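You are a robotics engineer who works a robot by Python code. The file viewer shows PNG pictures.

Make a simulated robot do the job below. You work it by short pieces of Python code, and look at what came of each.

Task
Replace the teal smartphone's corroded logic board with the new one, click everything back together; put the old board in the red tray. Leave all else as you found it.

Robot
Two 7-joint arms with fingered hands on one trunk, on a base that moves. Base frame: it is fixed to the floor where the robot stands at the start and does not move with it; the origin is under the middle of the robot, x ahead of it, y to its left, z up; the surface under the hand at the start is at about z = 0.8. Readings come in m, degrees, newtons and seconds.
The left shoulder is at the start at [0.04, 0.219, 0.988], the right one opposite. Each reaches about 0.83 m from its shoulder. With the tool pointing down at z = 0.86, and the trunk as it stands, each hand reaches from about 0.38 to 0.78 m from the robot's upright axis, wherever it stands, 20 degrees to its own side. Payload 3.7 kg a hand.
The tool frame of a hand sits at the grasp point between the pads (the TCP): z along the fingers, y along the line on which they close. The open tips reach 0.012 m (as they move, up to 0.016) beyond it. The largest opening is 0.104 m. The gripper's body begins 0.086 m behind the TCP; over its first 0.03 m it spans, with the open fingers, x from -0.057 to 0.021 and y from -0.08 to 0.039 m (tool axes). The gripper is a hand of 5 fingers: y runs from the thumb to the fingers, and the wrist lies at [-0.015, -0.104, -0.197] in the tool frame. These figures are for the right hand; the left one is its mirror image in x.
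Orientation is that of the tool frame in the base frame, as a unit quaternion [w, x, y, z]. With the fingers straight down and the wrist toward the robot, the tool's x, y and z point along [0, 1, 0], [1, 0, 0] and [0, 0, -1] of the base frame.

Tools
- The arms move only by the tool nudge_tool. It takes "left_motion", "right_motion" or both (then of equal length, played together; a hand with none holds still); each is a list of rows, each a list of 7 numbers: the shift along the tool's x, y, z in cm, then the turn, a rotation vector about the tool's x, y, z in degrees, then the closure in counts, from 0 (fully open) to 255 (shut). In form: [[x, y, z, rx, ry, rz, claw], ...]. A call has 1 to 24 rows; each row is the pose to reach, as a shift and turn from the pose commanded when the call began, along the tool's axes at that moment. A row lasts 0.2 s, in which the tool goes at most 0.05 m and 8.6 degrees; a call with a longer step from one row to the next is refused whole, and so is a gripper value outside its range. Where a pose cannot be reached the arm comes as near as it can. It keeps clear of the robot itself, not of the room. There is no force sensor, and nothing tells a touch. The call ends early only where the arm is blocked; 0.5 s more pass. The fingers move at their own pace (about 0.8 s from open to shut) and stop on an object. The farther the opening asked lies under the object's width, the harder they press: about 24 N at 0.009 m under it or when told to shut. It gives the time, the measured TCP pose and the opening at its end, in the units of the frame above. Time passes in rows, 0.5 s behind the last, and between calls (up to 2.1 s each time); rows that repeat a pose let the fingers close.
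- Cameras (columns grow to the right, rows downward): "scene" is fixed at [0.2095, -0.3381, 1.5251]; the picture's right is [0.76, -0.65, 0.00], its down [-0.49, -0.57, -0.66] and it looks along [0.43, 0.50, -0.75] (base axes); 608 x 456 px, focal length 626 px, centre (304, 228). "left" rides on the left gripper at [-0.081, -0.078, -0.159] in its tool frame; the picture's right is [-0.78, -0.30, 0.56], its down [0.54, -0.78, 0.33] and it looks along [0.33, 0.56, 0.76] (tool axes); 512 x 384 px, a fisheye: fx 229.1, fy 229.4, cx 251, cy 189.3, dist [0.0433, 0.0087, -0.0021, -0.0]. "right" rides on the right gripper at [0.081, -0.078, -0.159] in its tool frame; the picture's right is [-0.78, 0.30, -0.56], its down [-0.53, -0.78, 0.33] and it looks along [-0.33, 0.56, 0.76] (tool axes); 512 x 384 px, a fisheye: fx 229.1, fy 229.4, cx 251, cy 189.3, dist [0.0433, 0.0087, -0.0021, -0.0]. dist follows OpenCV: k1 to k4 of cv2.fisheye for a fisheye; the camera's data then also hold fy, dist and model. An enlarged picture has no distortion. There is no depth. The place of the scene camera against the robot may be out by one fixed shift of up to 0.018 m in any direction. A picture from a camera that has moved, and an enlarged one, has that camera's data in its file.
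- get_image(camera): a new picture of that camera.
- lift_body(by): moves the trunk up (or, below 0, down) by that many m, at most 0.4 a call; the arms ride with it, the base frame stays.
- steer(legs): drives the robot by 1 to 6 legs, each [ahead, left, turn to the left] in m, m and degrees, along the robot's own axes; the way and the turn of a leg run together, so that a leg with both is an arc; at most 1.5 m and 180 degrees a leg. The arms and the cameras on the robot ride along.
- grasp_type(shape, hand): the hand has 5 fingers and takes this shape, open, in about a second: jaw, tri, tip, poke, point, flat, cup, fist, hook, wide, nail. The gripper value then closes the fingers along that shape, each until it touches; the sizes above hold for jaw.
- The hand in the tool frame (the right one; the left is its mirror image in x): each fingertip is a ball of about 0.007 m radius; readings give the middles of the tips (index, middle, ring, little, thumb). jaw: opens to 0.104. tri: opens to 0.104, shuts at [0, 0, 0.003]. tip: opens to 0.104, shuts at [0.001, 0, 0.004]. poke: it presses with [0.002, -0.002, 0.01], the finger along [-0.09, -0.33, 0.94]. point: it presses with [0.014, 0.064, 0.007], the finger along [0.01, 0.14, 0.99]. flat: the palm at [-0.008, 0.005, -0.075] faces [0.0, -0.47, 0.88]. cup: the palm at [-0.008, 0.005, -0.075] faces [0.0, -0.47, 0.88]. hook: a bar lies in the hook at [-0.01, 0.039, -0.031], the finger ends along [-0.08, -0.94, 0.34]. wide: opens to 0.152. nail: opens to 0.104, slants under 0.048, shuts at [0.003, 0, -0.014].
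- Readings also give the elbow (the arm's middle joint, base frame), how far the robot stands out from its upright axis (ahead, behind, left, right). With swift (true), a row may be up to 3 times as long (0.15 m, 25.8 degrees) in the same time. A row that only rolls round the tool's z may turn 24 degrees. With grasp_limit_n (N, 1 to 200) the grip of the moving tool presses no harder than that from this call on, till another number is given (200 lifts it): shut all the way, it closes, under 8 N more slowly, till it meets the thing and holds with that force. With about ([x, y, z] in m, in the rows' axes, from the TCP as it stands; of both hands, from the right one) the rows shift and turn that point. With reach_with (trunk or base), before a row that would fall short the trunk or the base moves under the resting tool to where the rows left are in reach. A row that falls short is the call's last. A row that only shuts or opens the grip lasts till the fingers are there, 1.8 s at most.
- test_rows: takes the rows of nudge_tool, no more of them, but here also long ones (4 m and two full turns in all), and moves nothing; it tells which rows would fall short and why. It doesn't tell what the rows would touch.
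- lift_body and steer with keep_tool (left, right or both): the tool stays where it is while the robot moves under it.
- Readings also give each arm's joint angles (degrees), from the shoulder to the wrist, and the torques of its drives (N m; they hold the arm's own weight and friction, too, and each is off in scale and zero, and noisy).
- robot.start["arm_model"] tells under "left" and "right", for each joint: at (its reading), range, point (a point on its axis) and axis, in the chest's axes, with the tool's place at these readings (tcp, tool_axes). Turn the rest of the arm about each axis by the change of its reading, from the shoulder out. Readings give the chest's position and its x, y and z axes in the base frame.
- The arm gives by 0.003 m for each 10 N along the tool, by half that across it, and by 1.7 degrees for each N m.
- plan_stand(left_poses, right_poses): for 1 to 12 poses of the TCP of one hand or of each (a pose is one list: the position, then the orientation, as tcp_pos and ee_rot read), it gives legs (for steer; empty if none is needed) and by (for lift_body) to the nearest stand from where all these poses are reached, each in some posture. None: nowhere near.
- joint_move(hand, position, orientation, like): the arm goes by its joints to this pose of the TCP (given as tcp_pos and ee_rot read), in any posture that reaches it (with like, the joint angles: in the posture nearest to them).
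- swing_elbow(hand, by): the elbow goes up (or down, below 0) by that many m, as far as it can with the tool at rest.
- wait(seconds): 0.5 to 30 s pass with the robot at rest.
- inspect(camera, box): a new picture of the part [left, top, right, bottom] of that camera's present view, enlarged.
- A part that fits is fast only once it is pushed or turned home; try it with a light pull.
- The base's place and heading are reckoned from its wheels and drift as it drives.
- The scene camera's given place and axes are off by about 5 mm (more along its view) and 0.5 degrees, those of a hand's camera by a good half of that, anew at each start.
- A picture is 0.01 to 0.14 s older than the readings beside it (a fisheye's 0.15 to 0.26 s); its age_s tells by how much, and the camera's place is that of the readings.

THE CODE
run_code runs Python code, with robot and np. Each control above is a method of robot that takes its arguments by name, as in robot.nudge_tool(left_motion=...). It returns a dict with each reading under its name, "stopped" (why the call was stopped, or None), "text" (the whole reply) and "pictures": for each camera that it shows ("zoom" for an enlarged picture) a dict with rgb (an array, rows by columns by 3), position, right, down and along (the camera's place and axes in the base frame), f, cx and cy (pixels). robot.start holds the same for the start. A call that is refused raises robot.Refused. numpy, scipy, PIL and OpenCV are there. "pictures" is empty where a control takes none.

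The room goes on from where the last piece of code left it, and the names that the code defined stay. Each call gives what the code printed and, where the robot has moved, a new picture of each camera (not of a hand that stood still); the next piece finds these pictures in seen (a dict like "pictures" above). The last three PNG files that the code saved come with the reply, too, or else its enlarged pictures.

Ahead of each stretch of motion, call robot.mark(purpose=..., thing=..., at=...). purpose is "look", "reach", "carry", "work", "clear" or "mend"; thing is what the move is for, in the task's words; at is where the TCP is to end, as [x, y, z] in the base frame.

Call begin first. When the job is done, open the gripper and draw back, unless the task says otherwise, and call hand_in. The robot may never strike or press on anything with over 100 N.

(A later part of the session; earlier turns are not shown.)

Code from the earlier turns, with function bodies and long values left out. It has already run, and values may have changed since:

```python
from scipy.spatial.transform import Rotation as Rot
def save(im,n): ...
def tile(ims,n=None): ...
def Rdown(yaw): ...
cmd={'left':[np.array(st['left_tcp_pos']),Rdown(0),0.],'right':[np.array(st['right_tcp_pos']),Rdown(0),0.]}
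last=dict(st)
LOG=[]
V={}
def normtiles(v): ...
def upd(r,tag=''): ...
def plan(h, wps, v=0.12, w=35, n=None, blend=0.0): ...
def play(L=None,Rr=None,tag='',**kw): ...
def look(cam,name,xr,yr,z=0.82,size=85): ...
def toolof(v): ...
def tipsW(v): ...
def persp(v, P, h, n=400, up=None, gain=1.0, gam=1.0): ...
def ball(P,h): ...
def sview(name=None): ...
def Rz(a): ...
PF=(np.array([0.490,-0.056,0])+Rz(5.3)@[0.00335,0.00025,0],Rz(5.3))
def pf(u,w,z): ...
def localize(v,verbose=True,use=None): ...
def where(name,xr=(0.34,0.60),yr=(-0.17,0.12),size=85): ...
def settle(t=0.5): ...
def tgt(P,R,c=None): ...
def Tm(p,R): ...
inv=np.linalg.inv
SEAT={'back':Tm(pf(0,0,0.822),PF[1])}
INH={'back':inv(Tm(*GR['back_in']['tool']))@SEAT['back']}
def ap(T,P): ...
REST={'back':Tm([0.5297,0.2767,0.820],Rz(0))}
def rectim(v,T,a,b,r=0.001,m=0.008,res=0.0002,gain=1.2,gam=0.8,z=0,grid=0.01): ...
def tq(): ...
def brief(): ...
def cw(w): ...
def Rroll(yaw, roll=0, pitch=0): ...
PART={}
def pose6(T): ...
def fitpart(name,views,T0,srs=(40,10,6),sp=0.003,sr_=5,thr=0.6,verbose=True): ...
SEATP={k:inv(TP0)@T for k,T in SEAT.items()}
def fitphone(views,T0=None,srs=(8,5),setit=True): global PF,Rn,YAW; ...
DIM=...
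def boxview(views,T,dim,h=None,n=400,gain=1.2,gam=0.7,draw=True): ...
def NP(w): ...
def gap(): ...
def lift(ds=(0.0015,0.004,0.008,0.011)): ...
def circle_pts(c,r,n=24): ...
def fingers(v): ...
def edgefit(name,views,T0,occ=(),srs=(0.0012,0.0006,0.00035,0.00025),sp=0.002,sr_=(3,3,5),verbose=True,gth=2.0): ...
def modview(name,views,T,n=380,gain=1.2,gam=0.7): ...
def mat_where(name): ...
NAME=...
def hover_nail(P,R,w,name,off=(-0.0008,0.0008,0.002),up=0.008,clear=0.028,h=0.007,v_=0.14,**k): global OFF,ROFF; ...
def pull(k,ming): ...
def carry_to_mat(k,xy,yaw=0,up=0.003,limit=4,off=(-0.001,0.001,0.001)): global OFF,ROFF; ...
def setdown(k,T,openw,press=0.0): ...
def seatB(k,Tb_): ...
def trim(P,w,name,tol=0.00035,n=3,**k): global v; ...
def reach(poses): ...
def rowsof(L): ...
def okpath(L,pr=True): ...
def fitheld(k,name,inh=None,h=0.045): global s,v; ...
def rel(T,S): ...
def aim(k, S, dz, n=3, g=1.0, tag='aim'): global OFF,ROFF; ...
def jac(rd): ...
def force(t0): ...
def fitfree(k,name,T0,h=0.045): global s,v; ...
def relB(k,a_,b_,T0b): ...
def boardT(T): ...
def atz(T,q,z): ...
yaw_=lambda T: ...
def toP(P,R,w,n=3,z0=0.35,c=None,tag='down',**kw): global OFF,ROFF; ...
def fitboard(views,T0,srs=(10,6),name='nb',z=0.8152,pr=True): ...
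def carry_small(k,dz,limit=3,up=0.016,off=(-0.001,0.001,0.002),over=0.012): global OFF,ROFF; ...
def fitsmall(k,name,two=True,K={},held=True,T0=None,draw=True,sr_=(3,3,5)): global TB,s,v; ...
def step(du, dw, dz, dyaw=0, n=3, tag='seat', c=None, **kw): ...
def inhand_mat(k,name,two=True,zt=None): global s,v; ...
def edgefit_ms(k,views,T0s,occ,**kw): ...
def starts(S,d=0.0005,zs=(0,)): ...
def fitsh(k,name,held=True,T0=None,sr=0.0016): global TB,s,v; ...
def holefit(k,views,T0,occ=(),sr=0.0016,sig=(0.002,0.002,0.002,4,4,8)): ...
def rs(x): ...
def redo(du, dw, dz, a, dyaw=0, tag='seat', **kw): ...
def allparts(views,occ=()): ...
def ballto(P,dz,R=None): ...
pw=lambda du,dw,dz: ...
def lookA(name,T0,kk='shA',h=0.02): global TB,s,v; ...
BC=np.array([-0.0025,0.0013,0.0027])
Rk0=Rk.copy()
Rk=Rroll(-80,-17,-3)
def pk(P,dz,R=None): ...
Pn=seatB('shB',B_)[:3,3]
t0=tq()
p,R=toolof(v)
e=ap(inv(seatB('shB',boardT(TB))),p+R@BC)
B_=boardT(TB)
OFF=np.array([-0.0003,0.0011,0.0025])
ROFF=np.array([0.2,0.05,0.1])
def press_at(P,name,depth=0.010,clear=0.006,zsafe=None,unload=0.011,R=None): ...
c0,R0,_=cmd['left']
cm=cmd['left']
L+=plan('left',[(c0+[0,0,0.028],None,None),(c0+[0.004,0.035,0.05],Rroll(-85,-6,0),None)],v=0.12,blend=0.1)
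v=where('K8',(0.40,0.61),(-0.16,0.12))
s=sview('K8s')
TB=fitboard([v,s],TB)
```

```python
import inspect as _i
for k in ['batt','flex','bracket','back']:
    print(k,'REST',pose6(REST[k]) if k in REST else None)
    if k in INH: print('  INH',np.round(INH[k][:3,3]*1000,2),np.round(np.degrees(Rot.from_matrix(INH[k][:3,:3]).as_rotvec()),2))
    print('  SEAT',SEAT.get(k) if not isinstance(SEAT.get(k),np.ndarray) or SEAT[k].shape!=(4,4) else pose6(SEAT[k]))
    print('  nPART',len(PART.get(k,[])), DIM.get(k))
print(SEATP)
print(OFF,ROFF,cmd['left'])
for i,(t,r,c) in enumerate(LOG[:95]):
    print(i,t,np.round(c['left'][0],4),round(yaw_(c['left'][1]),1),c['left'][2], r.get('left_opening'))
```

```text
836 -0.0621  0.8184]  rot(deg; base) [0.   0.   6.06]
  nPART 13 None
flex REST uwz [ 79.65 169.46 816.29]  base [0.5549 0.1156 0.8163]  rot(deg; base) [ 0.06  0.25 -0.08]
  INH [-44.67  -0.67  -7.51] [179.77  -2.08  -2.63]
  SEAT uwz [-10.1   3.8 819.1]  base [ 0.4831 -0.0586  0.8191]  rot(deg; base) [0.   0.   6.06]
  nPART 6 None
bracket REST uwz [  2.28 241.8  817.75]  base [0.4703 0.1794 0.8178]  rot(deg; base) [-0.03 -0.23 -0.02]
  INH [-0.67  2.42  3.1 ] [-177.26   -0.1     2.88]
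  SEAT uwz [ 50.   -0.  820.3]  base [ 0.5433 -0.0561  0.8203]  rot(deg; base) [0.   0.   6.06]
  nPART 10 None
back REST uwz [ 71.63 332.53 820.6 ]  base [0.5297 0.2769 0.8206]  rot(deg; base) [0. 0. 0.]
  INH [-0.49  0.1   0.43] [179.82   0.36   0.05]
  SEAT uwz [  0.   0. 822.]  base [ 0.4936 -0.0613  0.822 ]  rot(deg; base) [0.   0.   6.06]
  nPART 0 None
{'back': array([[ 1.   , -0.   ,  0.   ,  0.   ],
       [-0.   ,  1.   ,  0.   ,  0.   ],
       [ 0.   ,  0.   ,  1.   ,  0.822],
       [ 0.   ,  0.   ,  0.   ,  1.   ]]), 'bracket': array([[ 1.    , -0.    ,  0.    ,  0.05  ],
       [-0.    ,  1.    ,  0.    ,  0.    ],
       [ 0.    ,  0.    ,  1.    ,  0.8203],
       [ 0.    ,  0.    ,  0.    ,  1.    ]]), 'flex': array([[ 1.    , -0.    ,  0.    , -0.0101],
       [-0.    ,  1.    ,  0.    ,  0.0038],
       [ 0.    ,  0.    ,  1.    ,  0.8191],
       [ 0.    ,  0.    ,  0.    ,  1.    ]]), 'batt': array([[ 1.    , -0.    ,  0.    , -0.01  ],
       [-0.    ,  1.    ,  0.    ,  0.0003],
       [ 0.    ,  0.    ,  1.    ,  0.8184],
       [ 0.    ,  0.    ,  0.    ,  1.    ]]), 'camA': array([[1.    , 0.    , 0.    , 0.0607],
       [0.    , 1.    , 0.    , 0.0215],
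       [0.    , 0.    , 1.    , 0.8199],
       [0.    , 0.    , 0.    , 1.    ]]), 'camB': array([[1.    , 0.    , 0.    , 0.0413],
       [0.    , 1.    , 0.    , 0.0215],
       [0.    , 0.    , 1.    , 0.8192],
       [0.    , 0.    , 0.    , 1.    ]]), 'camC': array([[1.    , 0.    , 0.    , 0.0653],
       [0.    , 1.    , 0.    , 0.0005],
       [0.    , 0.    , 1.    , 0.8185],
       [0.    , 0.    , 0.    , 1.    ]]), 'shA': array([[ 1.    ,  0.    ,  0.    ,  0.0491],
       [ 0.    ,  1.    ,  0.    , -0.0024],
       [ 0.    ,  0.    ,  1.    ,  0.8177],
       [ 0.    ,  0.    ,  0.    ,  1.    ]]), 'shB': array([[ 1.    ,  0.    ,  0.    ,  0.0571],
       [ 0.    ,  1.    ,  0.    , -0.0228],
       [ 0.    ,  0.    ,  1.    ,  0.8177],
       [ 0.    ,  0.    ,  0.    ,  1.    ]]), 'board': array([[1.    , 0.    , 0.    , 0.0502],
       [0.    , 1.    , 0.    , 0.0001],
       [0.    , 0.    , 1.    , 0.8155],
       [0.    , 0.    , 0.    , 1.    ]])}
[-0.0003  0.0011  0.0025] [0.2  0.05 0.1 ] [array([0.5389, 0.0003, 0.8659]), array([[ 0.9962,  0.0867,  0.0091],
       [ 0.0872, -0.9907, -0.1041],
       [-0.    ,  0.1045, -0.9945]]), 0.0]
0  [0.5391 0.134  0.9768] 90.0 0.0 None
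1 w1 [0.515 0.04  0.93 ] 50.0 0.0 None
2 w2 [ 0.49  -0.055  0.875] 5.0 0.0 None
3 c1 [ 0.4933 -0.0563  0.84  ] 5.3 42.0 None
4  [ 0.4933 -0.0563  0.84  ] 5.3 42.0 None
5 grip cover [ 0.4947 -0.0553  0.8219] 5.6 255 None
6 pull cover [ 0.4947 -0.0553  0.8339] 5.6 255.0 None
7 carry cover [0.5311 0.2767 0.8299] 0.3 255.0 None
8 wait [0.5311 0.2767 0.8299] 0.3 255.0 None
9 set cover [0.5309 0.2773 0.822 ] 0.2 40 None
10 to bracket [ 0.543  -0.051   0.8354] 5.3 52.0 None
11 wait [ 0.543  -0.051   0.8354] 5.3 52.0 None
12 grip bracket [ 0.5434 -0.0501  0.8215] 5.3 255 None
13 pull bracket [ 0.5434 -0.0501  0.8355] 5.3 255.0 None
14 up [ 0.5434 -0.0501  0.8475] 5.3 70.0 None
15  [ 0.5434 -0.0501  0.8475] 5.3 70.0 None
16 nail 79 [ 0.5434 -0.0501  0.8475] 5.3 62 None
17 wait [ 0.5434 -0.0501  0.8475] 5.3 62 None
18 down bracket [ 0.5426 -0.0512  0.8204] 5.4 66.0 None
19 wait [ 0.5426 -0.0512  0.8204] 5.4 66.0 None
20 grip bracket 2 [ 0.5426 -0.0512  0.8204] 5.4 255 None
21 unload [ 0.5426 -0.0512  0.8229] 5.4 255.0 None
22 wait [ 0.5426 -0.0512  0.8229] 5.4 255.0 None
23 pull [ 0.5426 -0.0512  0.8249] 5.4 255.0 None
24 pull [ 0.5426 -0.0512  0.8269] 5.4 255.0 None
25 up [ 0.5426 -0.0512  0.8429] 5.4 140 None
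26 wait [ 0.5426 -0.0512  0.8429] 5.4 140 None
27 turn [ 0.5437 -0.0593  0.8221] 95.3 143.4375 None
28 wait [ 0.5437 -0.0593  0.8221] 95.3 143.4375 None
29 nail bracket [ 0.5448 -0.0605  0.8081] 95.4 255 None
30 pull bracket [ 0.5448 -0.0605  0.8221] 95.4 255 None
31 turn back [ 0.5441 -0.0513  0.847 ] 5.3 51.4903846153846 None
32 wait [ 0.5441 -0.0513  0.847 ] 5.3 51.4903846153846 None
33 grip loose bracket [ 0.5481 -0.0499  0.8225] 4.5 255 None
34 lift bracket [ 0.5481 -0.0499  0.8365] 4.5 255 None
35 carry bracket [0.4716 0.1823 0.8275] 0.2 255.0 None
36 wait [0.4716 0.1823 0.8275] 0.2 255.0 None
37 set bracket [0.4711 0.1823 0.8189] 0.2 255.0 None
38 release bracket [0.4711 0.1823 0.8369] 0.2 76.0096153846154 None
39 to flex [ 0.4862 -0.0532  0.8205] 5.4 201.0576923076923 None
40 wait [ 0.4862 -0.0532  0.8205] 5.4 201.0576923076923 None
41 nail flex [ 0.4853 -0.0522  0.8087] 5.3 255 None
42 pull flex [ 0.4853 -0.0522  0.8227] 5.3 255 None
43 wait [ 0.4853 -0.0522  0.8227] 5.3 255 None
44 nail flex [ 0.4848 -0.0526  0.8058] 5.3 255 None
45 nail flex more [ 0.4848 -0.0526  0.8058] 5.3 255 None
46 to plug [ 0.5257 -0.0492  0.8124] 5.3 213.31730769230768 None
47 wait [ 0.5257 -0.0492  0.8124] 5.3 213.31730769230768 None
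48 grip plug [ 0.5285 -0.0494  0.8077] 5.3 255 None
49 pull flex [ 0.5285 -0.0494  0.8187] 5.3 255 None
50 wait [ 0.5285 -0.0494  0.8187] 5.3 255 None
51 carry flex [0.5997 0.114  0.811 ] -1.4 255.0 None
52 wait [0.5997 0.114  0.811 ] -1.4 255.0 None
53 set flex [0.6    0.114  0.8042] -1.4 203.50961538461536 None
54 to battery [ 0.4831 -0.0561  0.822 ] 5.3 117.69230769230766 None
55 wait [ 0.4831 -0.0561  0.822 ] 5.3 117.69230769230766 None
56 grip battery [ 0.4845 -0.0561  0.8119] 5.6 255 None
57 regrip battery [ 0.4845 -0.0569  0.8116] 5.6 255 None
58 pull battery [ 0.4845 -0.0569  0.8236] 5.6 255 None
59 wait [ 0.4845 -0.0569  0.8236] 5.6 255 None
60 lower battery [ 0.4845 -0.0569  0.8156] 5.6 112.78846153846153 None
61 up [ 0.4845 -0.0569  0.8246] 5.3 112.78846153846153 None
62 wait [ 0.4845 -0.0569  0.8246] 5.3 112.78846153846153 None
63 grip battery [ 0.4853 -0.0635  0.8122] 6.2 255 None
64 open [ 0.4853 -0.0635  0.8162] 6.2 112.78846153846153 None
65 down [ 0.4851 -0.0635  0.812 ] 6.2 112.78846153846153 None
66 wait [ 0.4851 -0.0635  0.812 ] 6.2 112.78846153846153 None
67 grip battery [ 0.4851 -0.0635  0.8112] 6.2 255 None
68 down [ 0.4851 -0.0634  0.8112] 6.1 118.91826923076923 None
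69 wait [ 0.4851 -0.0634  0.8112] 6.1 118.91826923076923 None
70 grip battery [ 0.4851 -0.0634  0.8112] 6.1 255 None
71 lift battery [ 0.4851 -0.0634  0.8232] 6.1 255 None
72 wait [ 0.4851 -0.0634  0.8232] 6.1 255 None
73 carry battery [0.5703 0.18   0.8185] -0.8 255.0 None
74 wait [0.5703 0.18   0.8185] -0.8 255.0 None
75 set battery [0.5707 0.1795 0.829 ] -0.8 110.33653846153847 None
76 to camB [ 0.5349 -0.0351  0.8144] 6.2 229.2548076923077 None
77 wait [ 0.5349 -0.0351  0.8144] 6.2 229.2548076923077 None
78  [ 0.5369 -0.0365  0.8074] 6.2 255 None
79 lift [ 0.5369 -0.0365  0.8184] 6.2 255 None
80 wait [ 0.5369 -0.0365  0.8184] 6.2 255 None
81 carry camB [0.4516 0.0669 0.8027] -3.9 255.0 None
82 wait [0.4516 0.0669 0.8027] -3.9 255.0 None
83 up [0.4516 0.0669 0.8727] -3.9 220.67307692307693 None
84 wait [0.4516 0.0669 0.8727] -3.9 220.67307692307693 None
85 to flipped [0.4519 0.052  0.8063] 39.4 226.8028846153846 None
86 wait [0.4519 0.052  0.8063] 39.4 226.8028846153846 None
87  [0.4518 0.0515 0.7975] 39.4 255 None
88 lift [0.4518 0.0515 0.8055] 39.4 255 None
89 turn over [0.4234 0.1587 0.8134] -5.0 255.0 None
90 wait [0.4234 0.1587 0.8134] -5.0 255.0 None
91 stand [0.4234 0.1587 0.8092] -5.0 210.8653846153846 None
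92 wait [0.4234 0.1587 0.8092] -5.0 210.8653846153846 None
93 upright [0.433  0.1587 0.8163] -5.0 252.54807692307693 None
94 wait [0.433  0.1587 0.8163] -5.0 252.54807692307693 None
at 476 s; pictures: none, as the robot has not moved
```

```python
k='batt'
print(pose6(REST[k])); print('INH',np.round(INH[k][:3,3]*1000,2),np.round(np.degrees(Rot.from_matrix(INH[k][:3,:3]).as_rotvec()),2))
for i in list(range(54,76)):
    t,r,c=LOG[i]; tp=np.array(r['left_fingertips'])
    print(i,t,np.round(c['left'][0],4),np.round(np.degrees(Rot.from_matrix(Rdown(-84).T@c['left'][1]).as_rotvec()),1),round(c['left'][2]),np.round(r['left_tcp_pos'],4),tp[0],tp[4])
s=sview('b0s'); s.cover(ball(np.array([0.53,0.2,0.815]),0.12),70); normtiles(s)
a=persp(s,np.array([0.53,0.2,0.815]),0.12,700)['rgb']
s2=sview('b0s2'); s2.cover(ball(pf(0,0,0.815),0.10),70); normtiles(s2)
b=persp(s2,pf(0,0,0.815),0.10,700)['rgb']
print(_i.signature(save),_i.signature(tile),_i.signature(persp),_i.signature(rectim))
save(tile([a,b]),'a.png')
```

```text
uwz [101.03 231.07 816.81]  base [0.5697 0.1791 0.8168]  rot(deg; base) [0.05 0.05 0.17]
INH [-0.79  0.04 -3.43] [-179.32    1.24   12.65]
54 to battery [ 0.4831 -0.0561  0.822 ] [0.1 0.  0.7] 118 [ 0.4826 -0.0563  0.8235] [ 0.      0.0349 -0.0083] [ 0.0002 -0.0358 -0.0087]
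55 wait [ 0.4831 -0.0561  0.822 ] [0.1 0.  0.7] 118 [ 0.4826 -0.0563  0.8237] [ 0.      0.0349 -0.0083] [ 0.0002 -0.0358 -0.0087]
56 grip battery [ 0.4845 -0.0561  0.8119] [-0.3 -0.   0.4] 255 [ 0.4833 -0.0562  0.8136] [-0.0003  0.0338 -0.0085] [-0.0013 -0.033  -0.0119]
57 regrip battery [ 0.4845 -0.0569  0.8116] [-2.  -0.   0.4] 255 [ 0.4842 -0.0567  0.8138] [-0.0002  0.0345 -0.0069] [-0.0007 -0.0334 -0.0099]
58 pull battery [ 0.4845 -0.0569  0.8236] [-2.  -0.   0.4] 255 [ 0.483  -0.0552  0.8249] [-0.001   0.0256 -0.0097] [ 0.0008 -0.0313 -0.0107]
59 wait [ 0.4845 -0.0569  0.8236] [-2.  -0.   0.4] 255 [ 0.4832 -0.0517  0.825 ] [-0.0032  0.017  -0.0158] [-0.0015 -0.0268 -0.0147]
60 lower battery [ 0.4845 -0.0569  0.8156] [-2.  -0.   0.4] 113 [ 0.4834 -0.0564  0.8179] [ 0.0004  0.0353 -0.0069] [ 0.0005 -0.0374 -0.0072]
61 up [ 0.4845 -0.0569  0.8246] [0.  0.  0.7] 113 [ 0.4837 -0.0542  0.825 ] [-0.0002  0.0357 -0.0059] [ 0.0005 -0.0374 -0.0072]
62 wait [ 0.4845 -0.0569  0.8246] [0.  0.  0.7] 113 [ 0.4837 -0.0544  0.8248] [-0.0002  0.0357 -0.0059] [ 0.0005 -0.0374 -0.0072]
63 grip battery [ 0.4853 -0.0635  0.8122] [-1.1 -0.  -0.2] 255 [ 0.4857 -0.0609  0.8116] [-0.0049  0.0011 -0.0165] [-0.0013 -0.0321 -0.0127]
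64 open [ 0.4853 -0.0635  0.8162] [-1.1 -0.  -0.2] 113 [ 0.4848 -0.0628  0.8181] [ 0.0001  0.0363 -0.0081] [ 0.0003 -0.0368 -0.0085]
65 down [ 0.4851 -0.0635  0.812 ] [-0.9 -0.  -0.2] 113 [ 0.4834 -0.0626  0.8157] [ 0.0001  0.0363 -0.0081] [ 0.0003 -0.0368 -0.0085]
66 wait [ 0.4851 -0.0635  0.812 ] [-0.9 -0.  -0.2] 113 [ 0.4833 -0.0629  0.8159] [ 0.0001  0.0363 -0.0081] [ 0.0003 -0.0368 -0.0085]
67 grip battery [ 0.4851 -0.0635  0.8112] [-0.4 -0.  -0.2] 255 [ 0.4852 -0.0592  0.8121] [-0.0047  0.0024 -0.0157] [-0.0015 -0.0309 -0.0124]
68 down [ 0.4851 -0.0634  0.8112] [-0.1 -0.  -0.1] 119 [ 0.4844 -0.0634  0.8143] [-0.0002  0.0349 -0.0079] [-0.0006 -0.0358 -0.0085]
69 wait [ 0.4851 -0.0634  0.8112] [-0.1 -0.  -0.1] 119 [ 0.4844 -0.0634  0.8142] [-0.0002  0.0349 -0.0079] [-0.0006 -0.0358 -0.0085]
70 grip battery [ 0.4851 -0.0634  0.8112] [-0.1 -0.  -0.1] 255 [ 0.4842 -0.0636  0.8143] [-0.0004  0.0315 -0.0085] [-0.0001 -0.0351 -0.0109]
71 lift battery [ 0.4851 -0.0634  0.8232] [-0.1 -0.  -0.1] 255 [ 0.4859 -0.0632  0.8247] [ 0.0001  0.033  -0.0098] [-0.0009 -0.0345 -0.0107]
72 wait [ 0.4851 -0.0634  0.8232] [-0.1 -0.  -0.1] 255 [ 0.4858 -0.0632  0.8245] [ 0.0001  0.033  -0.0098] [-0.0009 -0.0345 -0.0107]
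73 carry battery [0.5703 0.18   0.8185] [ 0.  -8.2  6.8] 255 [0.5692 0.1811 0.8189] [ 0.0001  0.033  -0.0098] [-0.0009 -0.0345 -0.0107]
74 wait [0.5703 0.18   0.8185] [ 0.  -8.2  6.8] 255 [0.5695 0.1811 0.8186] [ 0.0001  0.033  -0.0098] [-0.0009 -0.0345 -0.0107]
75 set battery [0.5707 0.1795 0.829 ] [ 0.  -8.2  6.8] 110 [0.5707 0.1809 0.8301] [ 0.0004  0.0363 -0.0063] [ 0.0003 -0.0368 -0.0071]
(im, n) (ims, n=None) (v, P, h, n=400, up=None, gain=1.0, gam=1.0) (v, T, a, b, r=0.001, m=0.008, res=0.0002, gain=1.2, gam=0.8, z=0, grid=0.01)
at 476 s; pictures: a.png
```

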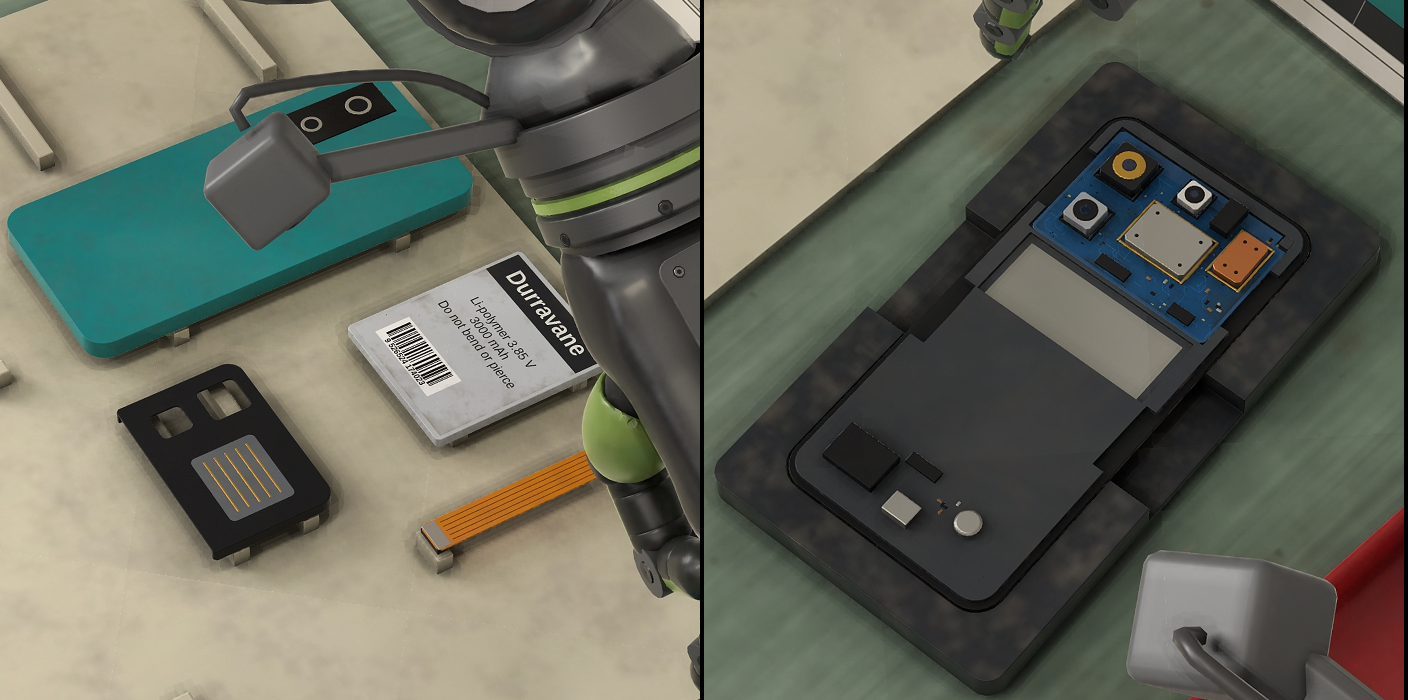

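```python
Pb=REST['batt'][:3,3].copy()
robot.mark(purpose='reach',thing='battery',at=[float(Pb[0]+0.001),float(Pb[1]),0.812])
r=robot.grasp_type(shape='nail',hand='left'); upd(r,'nail'); cmd['left'][2]=0
OFF=np.array([-0.0008,0.0010,0.0020]); ROFF=np.array([0.1,0.05,-0.1])
Rb=Rdown(-89.83)
L=plan('left',[tgt(Pb+[0.001,-0.02,0.04],Rb,cw(0.06)),tgt(Pb+[0.001,0.0005,0.009],Rb,cw(0.058))],v=0.16,blend=0.25)
if okpath(L):
    play(L,None,'to battery'); settle(); brief(); print(gap())
    v=where('b1',(0.42,0.64),(0.04,0.30))
    s=sview('b1s'); s.cover(ball(Pb,0.06),60); normtiles(s)
    Tb=fitpart('batt',[s,v],REST['batt']); Tb_v=fitpart('batt',[v],REST['batt'],sp=0.002,sr_=0.5); Tb_s=fitpart('batt',[s],REST['batt'],sp=0.002,sr_=0.5)
    save(boxview([s,v],Tb,(0.0713,0.0592,0.0038),h=0.06,n=700),'a.png')
```

```text
8 every row is in reach left fingertips at the last pose, as now bent (base frame): [[0.57, 0.122, 0.822], [0.58, 0.184, 0.872], [0.
left t 479.3 tcp [0.5703 0.1823 0.8244] err mm [-1.2  3.7  0.6] rot err [0.21 0.17 0.19] w 0.0576 stopped None
  z 0.8242 cmd 0.8238 idx [-0.0003  0.036  -0.0075] th [ 0.0003 -0.0359 -0.0081] tq [17.11  0.3   7.7   0.88  0.76  0.4   0.05]
0.07189999999999999
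loc left {'mat': (95, [0.0, 0.01]), 'holder': (15, [0.01, -0.52]), 'table': (46, [0.0, 0.01])} med 0.168
b1 tool [0.5709 0.1809 0.8254] phone frame mm [102.51 232.71 825.39] true-cmd mm [-0.5   2.29  1.57] deg [0.15 0.08 0.01] true-read [ 0.45 -1.7   1.19]
batt fit n [(8, 8), (12, 12)] med 0.025 delta mm/deg [ 0.09  0.02 -0.01] [-0.08 -0.1  -0.03] 
   uwz [101.12 231.07 816.8 ]  base [0.5697 0.1791 0.8168]  rot(deg; base) [-0.03 -0.05  0.15]
batt fit n [(12, 12)] med 0.009 delta mm/deg [0.05 0.08 0.13] [-0.09 -0.03 -0.03] 
   uwz [101.09 231.14 816.94]  base [0.5697 0.1792 0.8169]  rot(deg; base) [-0.04  0.02  0.15]
batt fit n [(8, 8)] med 0.016 delta mm/deg [-0.01 -0.09  0.11] [-0.06  0.   -0.03] 
   uwz [101.01 230.98 816.93]  base [0.5696 0.179  0.8169]  rot(deg; base) [-0.01  0.05  0.15]
at 480 s; pictures: scene, left, a.png
```

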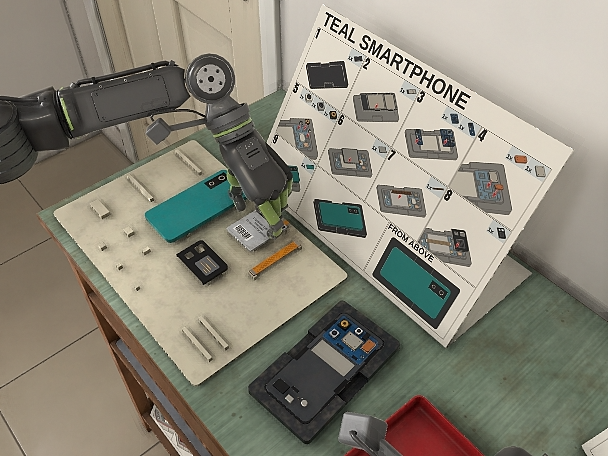

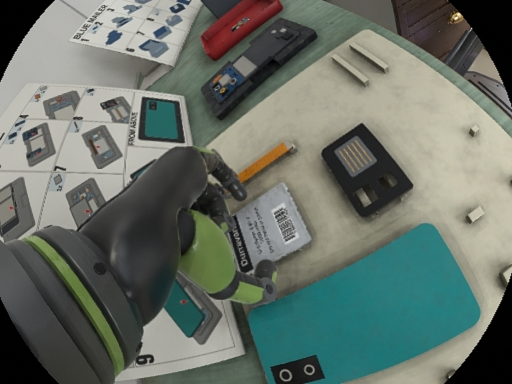

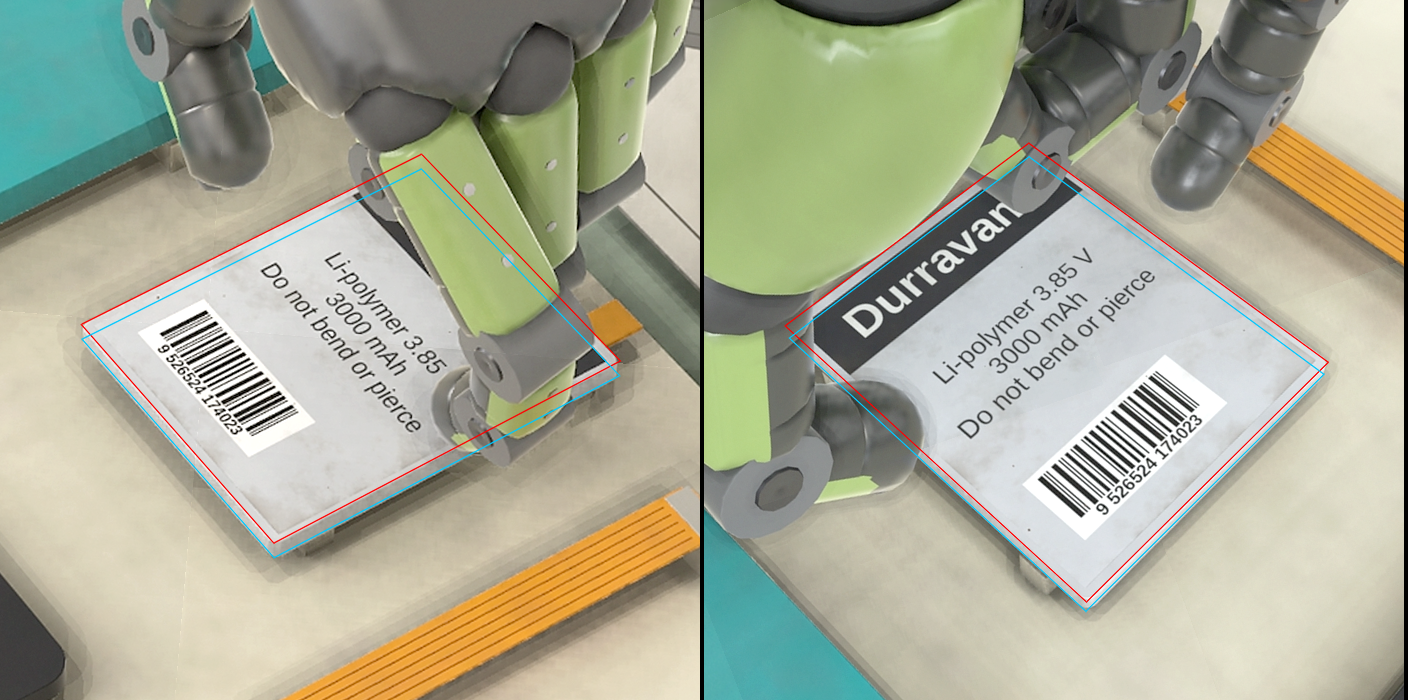

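```python
p,R=toolof(v); d=np.array([Pb[0]+0.0008,Pb[1],0.8118])-p; c0=cmd['left'][0].copy()
L=plan('left',[(c0+d*[1,1,0.35],None,None),(c0+d,None,None)],n=4); e=L[-1]
L+=[e,(e[0],e[1],255)]
play(L,None,'grip battery',grasp_limit_n=7); brief(); print(gap())
robot.mark(purpose='carry',thing='battery',at=list(pf(-0.0095,0.0003,0.8140)))
lift((0.0015,0.004,0.008,0.012)); settle(); brief(); print(gap())
v=where('b2',(0.42,0.64),(0.04,0.30))
T0=Tm(toolof(v)[0]+[-0.0008,0,0.004],REST['batt'][:3,:3])
s=sview('b2s'); s.cover(ball(T0[:3,3],0.06),60); normtiles(s)
Tb=fitpart('batt',[s,v],T0); INH['batt']=inv(Tm(*toolof(v)))@Tb; print(np.round(INH['batt'][:3,3]*1000,2))
save(boxview([s,v],Tb,(0.0713,0.0592,0.0038),h=0.06,n=700),'a.png')
```

```text
left t 484.7 tcp [0.5711 0.1792 0.8114] err mm [0.1 2.4 1.2] rot err [0.21 0.17 0.19] w 0.0 stopped None
  z 0.8114 cmd 0.8102 idx [-0.0044  0.0054 -0.0127] th [-0.0022 -0.007  -0.0151] tq [16.08  0.04  7.69  1.09  0.78  0.37 -0.03]
0.012400000000000001
left t 486.0 tcp [0.5698 0.1781 0.8221] err mm [-1.2  1.3 -0.1] rot err [0.21 0.17 0.19] w 0.0 stopped None
  z 0.8218 cmd 0.8222 idx [-0.0036  0.0037 -0.0146] th [-0.0022 -0.0075 -0.0146] tq [16.3   0.36  6.93  1.29  0.78  0.39  0.02]
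0.0112
loc left {'mat': (95, [-0.01, 0.01]), 'holder': (14, [0.03, -0.61]), 'table': (47, [-0.0, -0.01])} med 0.154
b2 tool [0.5691 0.1783 0.8236] phone frame mm [100.42 230.36 823.64] true-cmd mm [-1.84  1.52  1.41] deg [0.14 0.12 0.01] true-read [-0.69  0.14  1.84]
batt fit n [(7, 7), (9, 9)] med 0.021 delta mm/deg [  1.58  -6.61 -10.88] [-0.02  0.   -0.65] 
   uwz [100.51 223.71 816.76]  base [0.5699 0.1717 0.8168]  rot(deg; base) [ 0.03  0.06 -0.48]
[0.77 6.6  6.88]
at 486 s; pictures: scene, left, a.png
```

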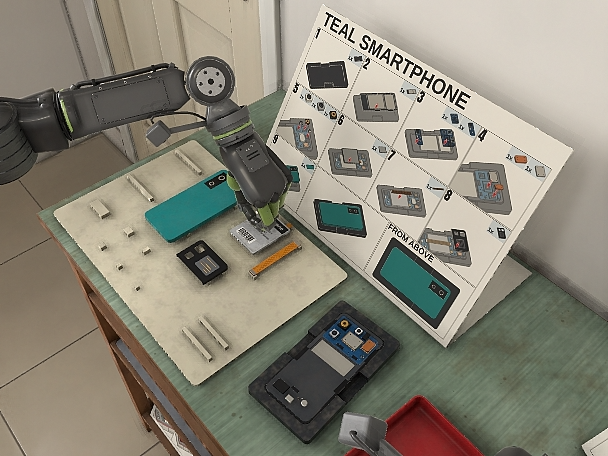

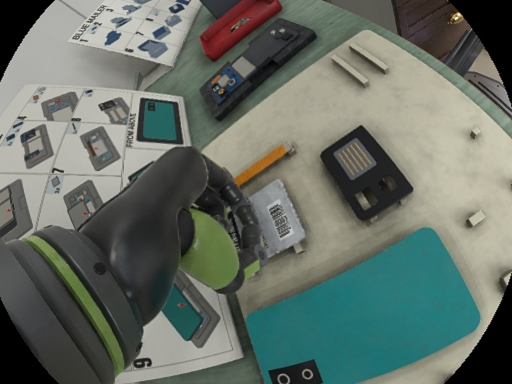

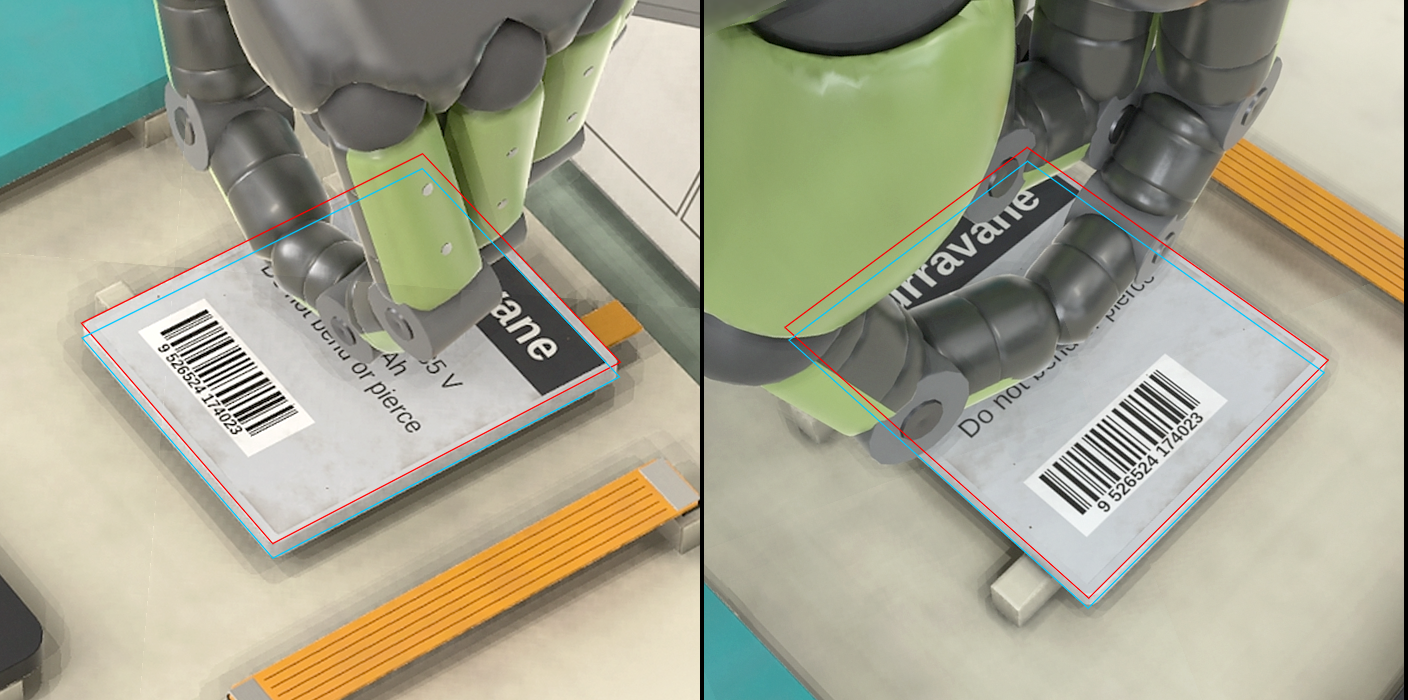

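```python
for i in [2,3,4,5,6,8,9,10,11,12,13,14,15]:
    t,r,c=LOG[i]; print(i,t,round(c['left'][2]),np.round(r['left_tcp_pos'],4),r.get('left_width'),np.round(np.array(r['left_fingertips'])*1000,1).tolist())
print([k for k in last.keys()])
print(last['left_fingertips'])
s2=sview('b2s2'); s2.cover(ball(pf(0,0,0.815),0.10),45); normtiles(s2)
im=rectim(s2,Tm(pf(0,0,0.8157),PF[1]),0.078,0.040,res=0.00011,gain=1.6,gam=0.7)
save(im,'a.png')
```

```text
2 w2 0 [ 0.49   -0.0541  0.8752] None [[-8.2, 58.2, 2.8], [8.6, 59.1, 3.9], [24.6, -7.0, -54.8], [35.6, -7.9, -62.0], [0.0, -59.4, 1.9]]
3 c1 42 [ 0.4916 -0.0558  0.8396] None [[-7.7, 47.8, 6.2], [8.6, 50.1, 4.5], [24.6, -7.0, -54.8], [35.6, -7.9, -62.0], [-0.7, -50.5, 2.8]]
4  42 [ 0.4916 -0.0558  0.8398] None [[-7.7, 47.8, 6.2], [7.9, 50.1, 3.8], [24.6, -7.0, -54.8], [35.6, -7.9, -62.0], [-0.7, -50.5, 2.8]]
5 grip cover 255 [ 0.4943 -0.0564  0.8219] None [[-8.4, 41.5, 4.2], [9.6, 42.3, 3.7], [24.9, -7.0, -60.8], [35.9, -8.7, -66.9], [-0.1, -42.9, 3.0]]
6 pull cover 255 [ 0.4944 -0.0545  0.8347] None [[-8.4, 41.5, 4.2], [9.6, 42.3, 3.7], [24.9, -4.8, -64.7], [36.5, -5.9, -71.0], [0.1, -42.2, 2.2]]
8 wait 255 [0.5308 0.2772 0.8282] None [[-8.4, 41.5, 4.2], [9.6, 42.3, 3.7], [24.5, -3.8, -64.3], [36.5, -5.9, -71.0], [0.1, -42.2, 2.2]]
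9 set cover 40 [0.531  0.2789 0.8215] None [[-8.8, 50.7, 4.7], [8.7, 51.1, 4.4], [24.5, -7.2, -57.4], [37.3, -8.8, -65.0], [0.8, -51.7, 3.8]]
10 to bracket 52 [ 0.5418 -0.0508  0.8364] None [[-9.1, 47.9, 3.3], [9.6, 48.7, 4.5], [24.9, -6.9, -55.4], [35.5, -7.7, -62.1], [-0.1, -48.6, 3.3]]
11 wait 52 [ 0.5417 -0.0513  0.8359] None [[-9.1, 47.9, 3.3], [9.6, 48.7, 4.5], [24.9, -6.9, -55.4], [35.5, -7.7, -62.1], [-0.1, -48.6, 3.3]]
12 grip bracket 255 [ 0.5414 -0.0515  0.8247] None [[-9.3, 39.9, 3.6], [9.8, 39.8, 3.8], [24.9, -6.9, -55.4], [36.5, -7.4, -61.0], [0.2, -42.2, 3.1]]
13 pull bracket 255 [ 0.5429 -0.0499  0.836 ] None [[-9.5, 19.2, 4.5], [9.2, 21.5, 4.5], [25.2, -7.9, -54.8], [36.5, -8.2, -61.4], [-0.1, -20.0, 3.1]]
14 up 70 [ 0.5428 -0.0506  0.8487] None [[-8.9, 43.0, 4.6], [8.7, 42.5, 4.2], [25.2, -7.9, -54.8], [36.5, -8.2, -61.4], [-0.7, -44.7, 2.7]]
15  70 [ 0.5428 -0.0505  0.8488] None [[0.2, 57.9, 1.9], [9.6, -3.7, -41.7], [25.2, -7.9, -54.8], [36.5, -8.2, -61.4], [0.3, -58.5, 2.0]]
['stopped', 'text', 'time_s', 'left_tcp_pos', 'left_ee_rot', 'left_gripper_width', 'left_shape', 'left_fingertips', 'left_joint angles', 'left_joint torques', 'left_elbow', 'right_tcp_pos', 'right_ee_rot', 'right_gripper_width', 'right_shape', 'right_fingertips', 'right_joint angles', 'right_joint torques', 'right_elbow', 'trunk travel left (down, up)', 'robot x, y, heading', 'stands out', 'chest position', 'chest axes', 'pictures', 'arm_model', "left joints allow a turn about the tool's z of", "right joints allow a turn about the tool's z of"]
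[[-0.0036, 0.0037, -0.0146], [0.0077, -0.0023, -0.0597], [0.0253, -0.0033, -0.0663], [0.0375, -0.0058, -0.0707], [-0.0022, -0.0075, -0.0146]]
at 486 s; pictures: a.png
```

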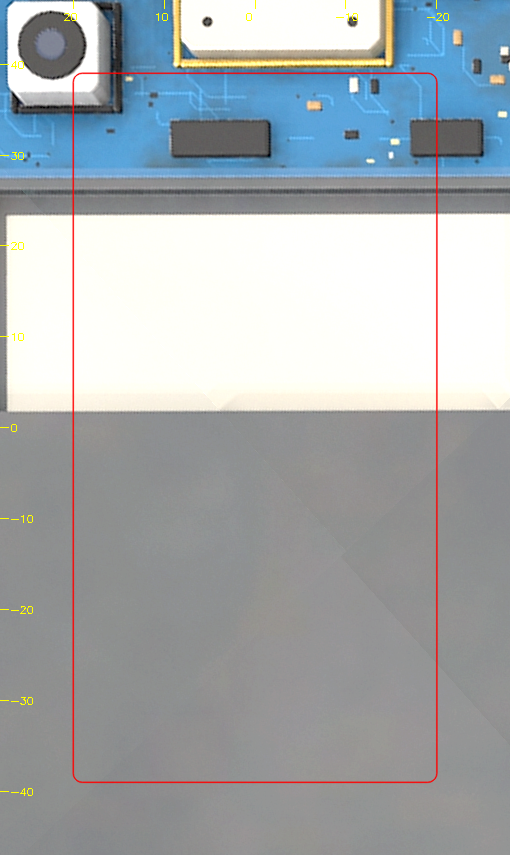

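```python
im=rectim(s2,Tm(pf(-0.01,0.0003,0.8157),PF[1]),0.0713,0.0592,m=0.016,res=0.00012,gain=1.9,gam=0.9)
vv=look('left','b2p',(0.40,0.60),(-0.12,0.0),0.815,40); localize(vv)
im2=rectim(vv,Tm(pf(-0.01,0.0003,0.8157),PF[1]),0.0713,0.0592,m=0.016,res=0.00012,gain=2.2,gam=0.9)
save(tile([im,im2]),'a.png')
z=persp(s2,pf(-0.012,0,0.815),0.055,1000,gain=2.0,gam=0.9)['rgb']; save(z,'b.png')
print(list(V.keys())[-60:])
```

```text
loc left {'mat': (34, [0.02, 0.03]), 'holder': (37, [0.01, -0.48]), 'table': (71, [0.01, 0.01])} med 0.176
['PB17', 'PB17s', 'PB18', 'PB18s', 'PB19', 'PB19s', 'PM1', 'PM1s', 'PM2', 'PM2s', 'PM3', 'PM4', 'PM4s', 'PM5', 'PM5s', 'PM6', 'PM6s', 'PM7', 'PM7s', 'PS1', 'PS1s', 'PS2', 'PS3', 'PS3s', 'PS4', 'PS4s', 'PS5', 'PS5s', 'PS6', 'PS6s', 'PS7', 'PS7s', 'PS8', 'PS8s', 'PS9', 'PS9s', 'K1', 'K1s', 'K2', 'K2s', 'K3', 'K3s', 'K4', 'K4s', 'K5', 'K5s', 'K6', 'K6s', 'K7', 'K7s', 'K8', 'K8s', 'b0s', 'b0s2', 'b1', 'b1s', 'b2', 'b2s', 'b2s2', 'b2p']
at 486 s; pictures: a.png, b.png
```

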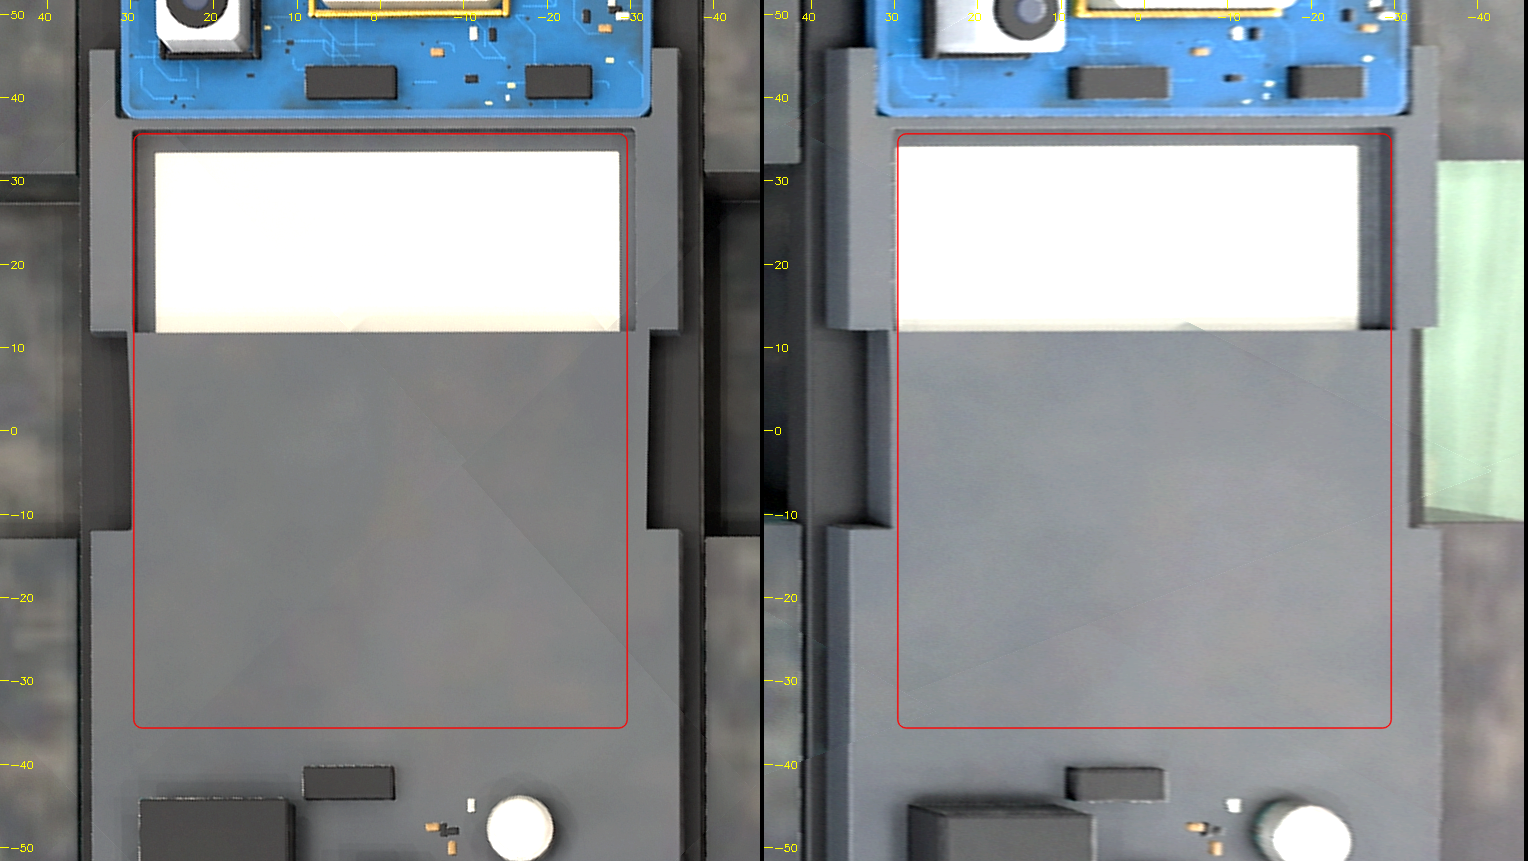

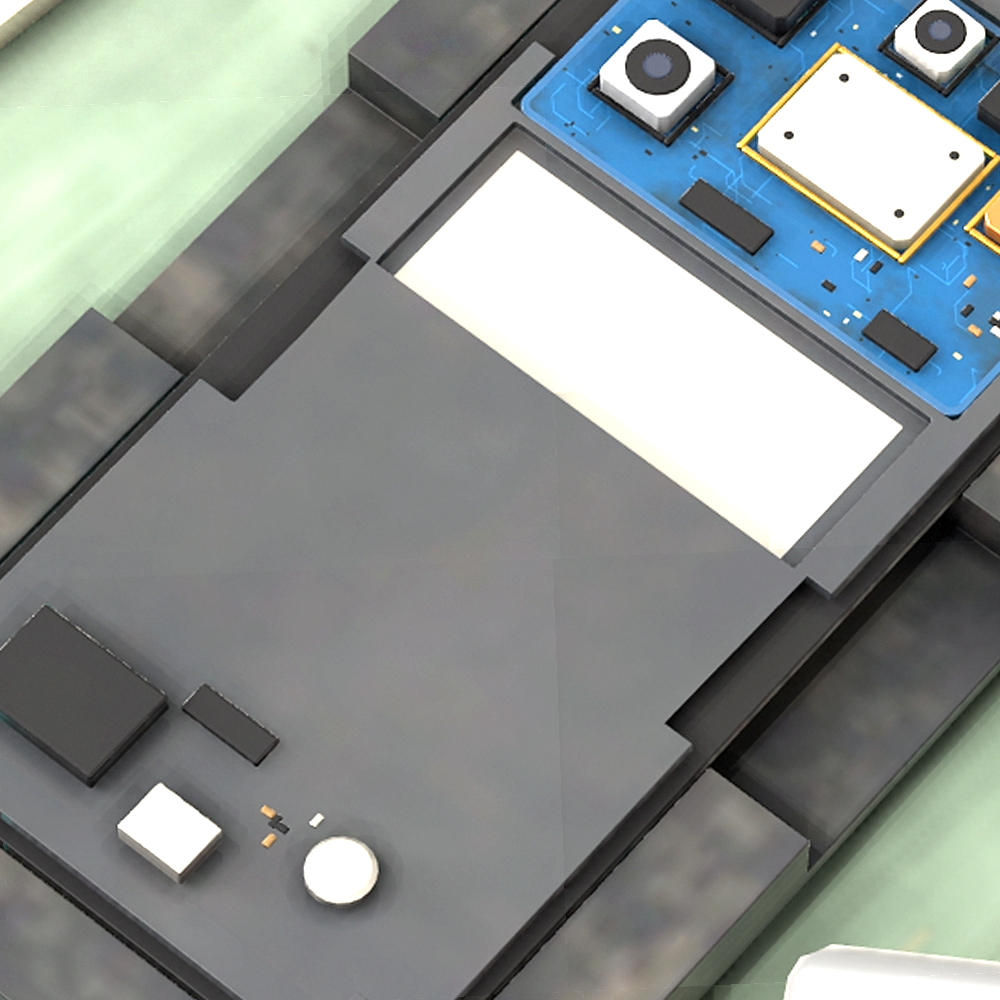

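```python
REST['batt']=Tm([Tb[0,3],Tb[1,3],0.8168],Rz(-0.48)); Pb=REST['batt'][:3,3].copy()
robot.mark(purpose='mend',thing='battery: grip anew',at=[float(Pb[0]),float(Pb[1]),0.822])
OFF=np.array([-0.0012,0.0016,0.0015]); ROFF=np.array([0.14,0.1,0.0])
Rb=Rroll(-90.48,-1,0)
play(plan('left',[tgt(Pb+[-0.0004,0,0.024],Rb,cw(0.05))],n=4),None,'up')
r=robot.grasp_type(shape='tri',hand='left'); upd(r,'tri'); cmd['left'][2]=0
L=plan('left',[tgt(Pb+[-0.0004,0,0.021],Rb,cw(0.068)),tgt(Pb+[-0.0004,0,0.012],Rb,cw(0.068))],n=5)
L=[(p_,R_,cw(0.068)) for p_,R_,c_ in L]
play(L,None,'to battery'); settle(); brief(); print(last['left_fingertips'])
v=where('b3',(0.42,0.64),(0.04,0.30)); print(np.round((tipsW(v)[[0,1,4]]-Pb)*1000,2))
s=sview('b3s'); s.cover(ball(Pb,0.06),60); normtiles(s)
Tb=fitpart('batt',[s,v],REST['batt'])
save(boxview([s,v],Tb,(0.0713,0.0592,0.0038),h=0.06,n=700),'a.png')
```

```text
left t 487.7 tcp [0.5704 0.1724 0.8408] err mm [-0.3  2.3  1.5] rot err [ 0.22 -0.02 -0.09] w 0.051 stopped None
left t 490.2 tcp [0.5694 0.1725 0.8296] err mm [-1.3  2.4  2.3] rot err [ 0.22 -0.02 -0.09] w 0.0686 stopped None
  z 0.8296 cmd 0.8273 idx [-0.0081  0.0409  0.0049] th [ 0.     -0.0424  0.0026] tq [16.73 -0.29  7.78  1.11  0.76  0.38 -0.03]
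[[-0.0081, 0.0409, 0.0049], [0.0088, 0.0413, 0.0039], [0.0245, -0.007, -0.0551], [0.0372, -0.0081, -0.0612], [0.0, -0.0424, 0.0026]]
loc left {'mat': (87, [-0.01, 0.0]), 'holder': (15, [0.02, -0.62]), 'table': (47, [0.01, -0.0])} med 0.136
b3 tool [0.5693 0.1722 0.8302] phone frame mm [ 99.94 224.2  830.19] true-cmd mm [-1.41  2.02  2.89] deg [ 0.26 -0.03 -0.17] true-read [-0.   -0.44  0.59]
[[ -9.17 -40.46   9.11]
 [  7.73 -41.03  10.15]
 [ -0.12  42.77  10.14]]
batt fit n [(6, 6), (12, 12)] med 0.024 delta mm/deg [ 0.05  0.   -0.05] [-0.    0.09  0.  ] 
   uwz [100.55 223.71 816.75]  base [0.57   0.1717 0.8168]  rot(deg; base) [-0.    0.09 -0.48]
at 491 s; pictures: scene, left, a.png
```

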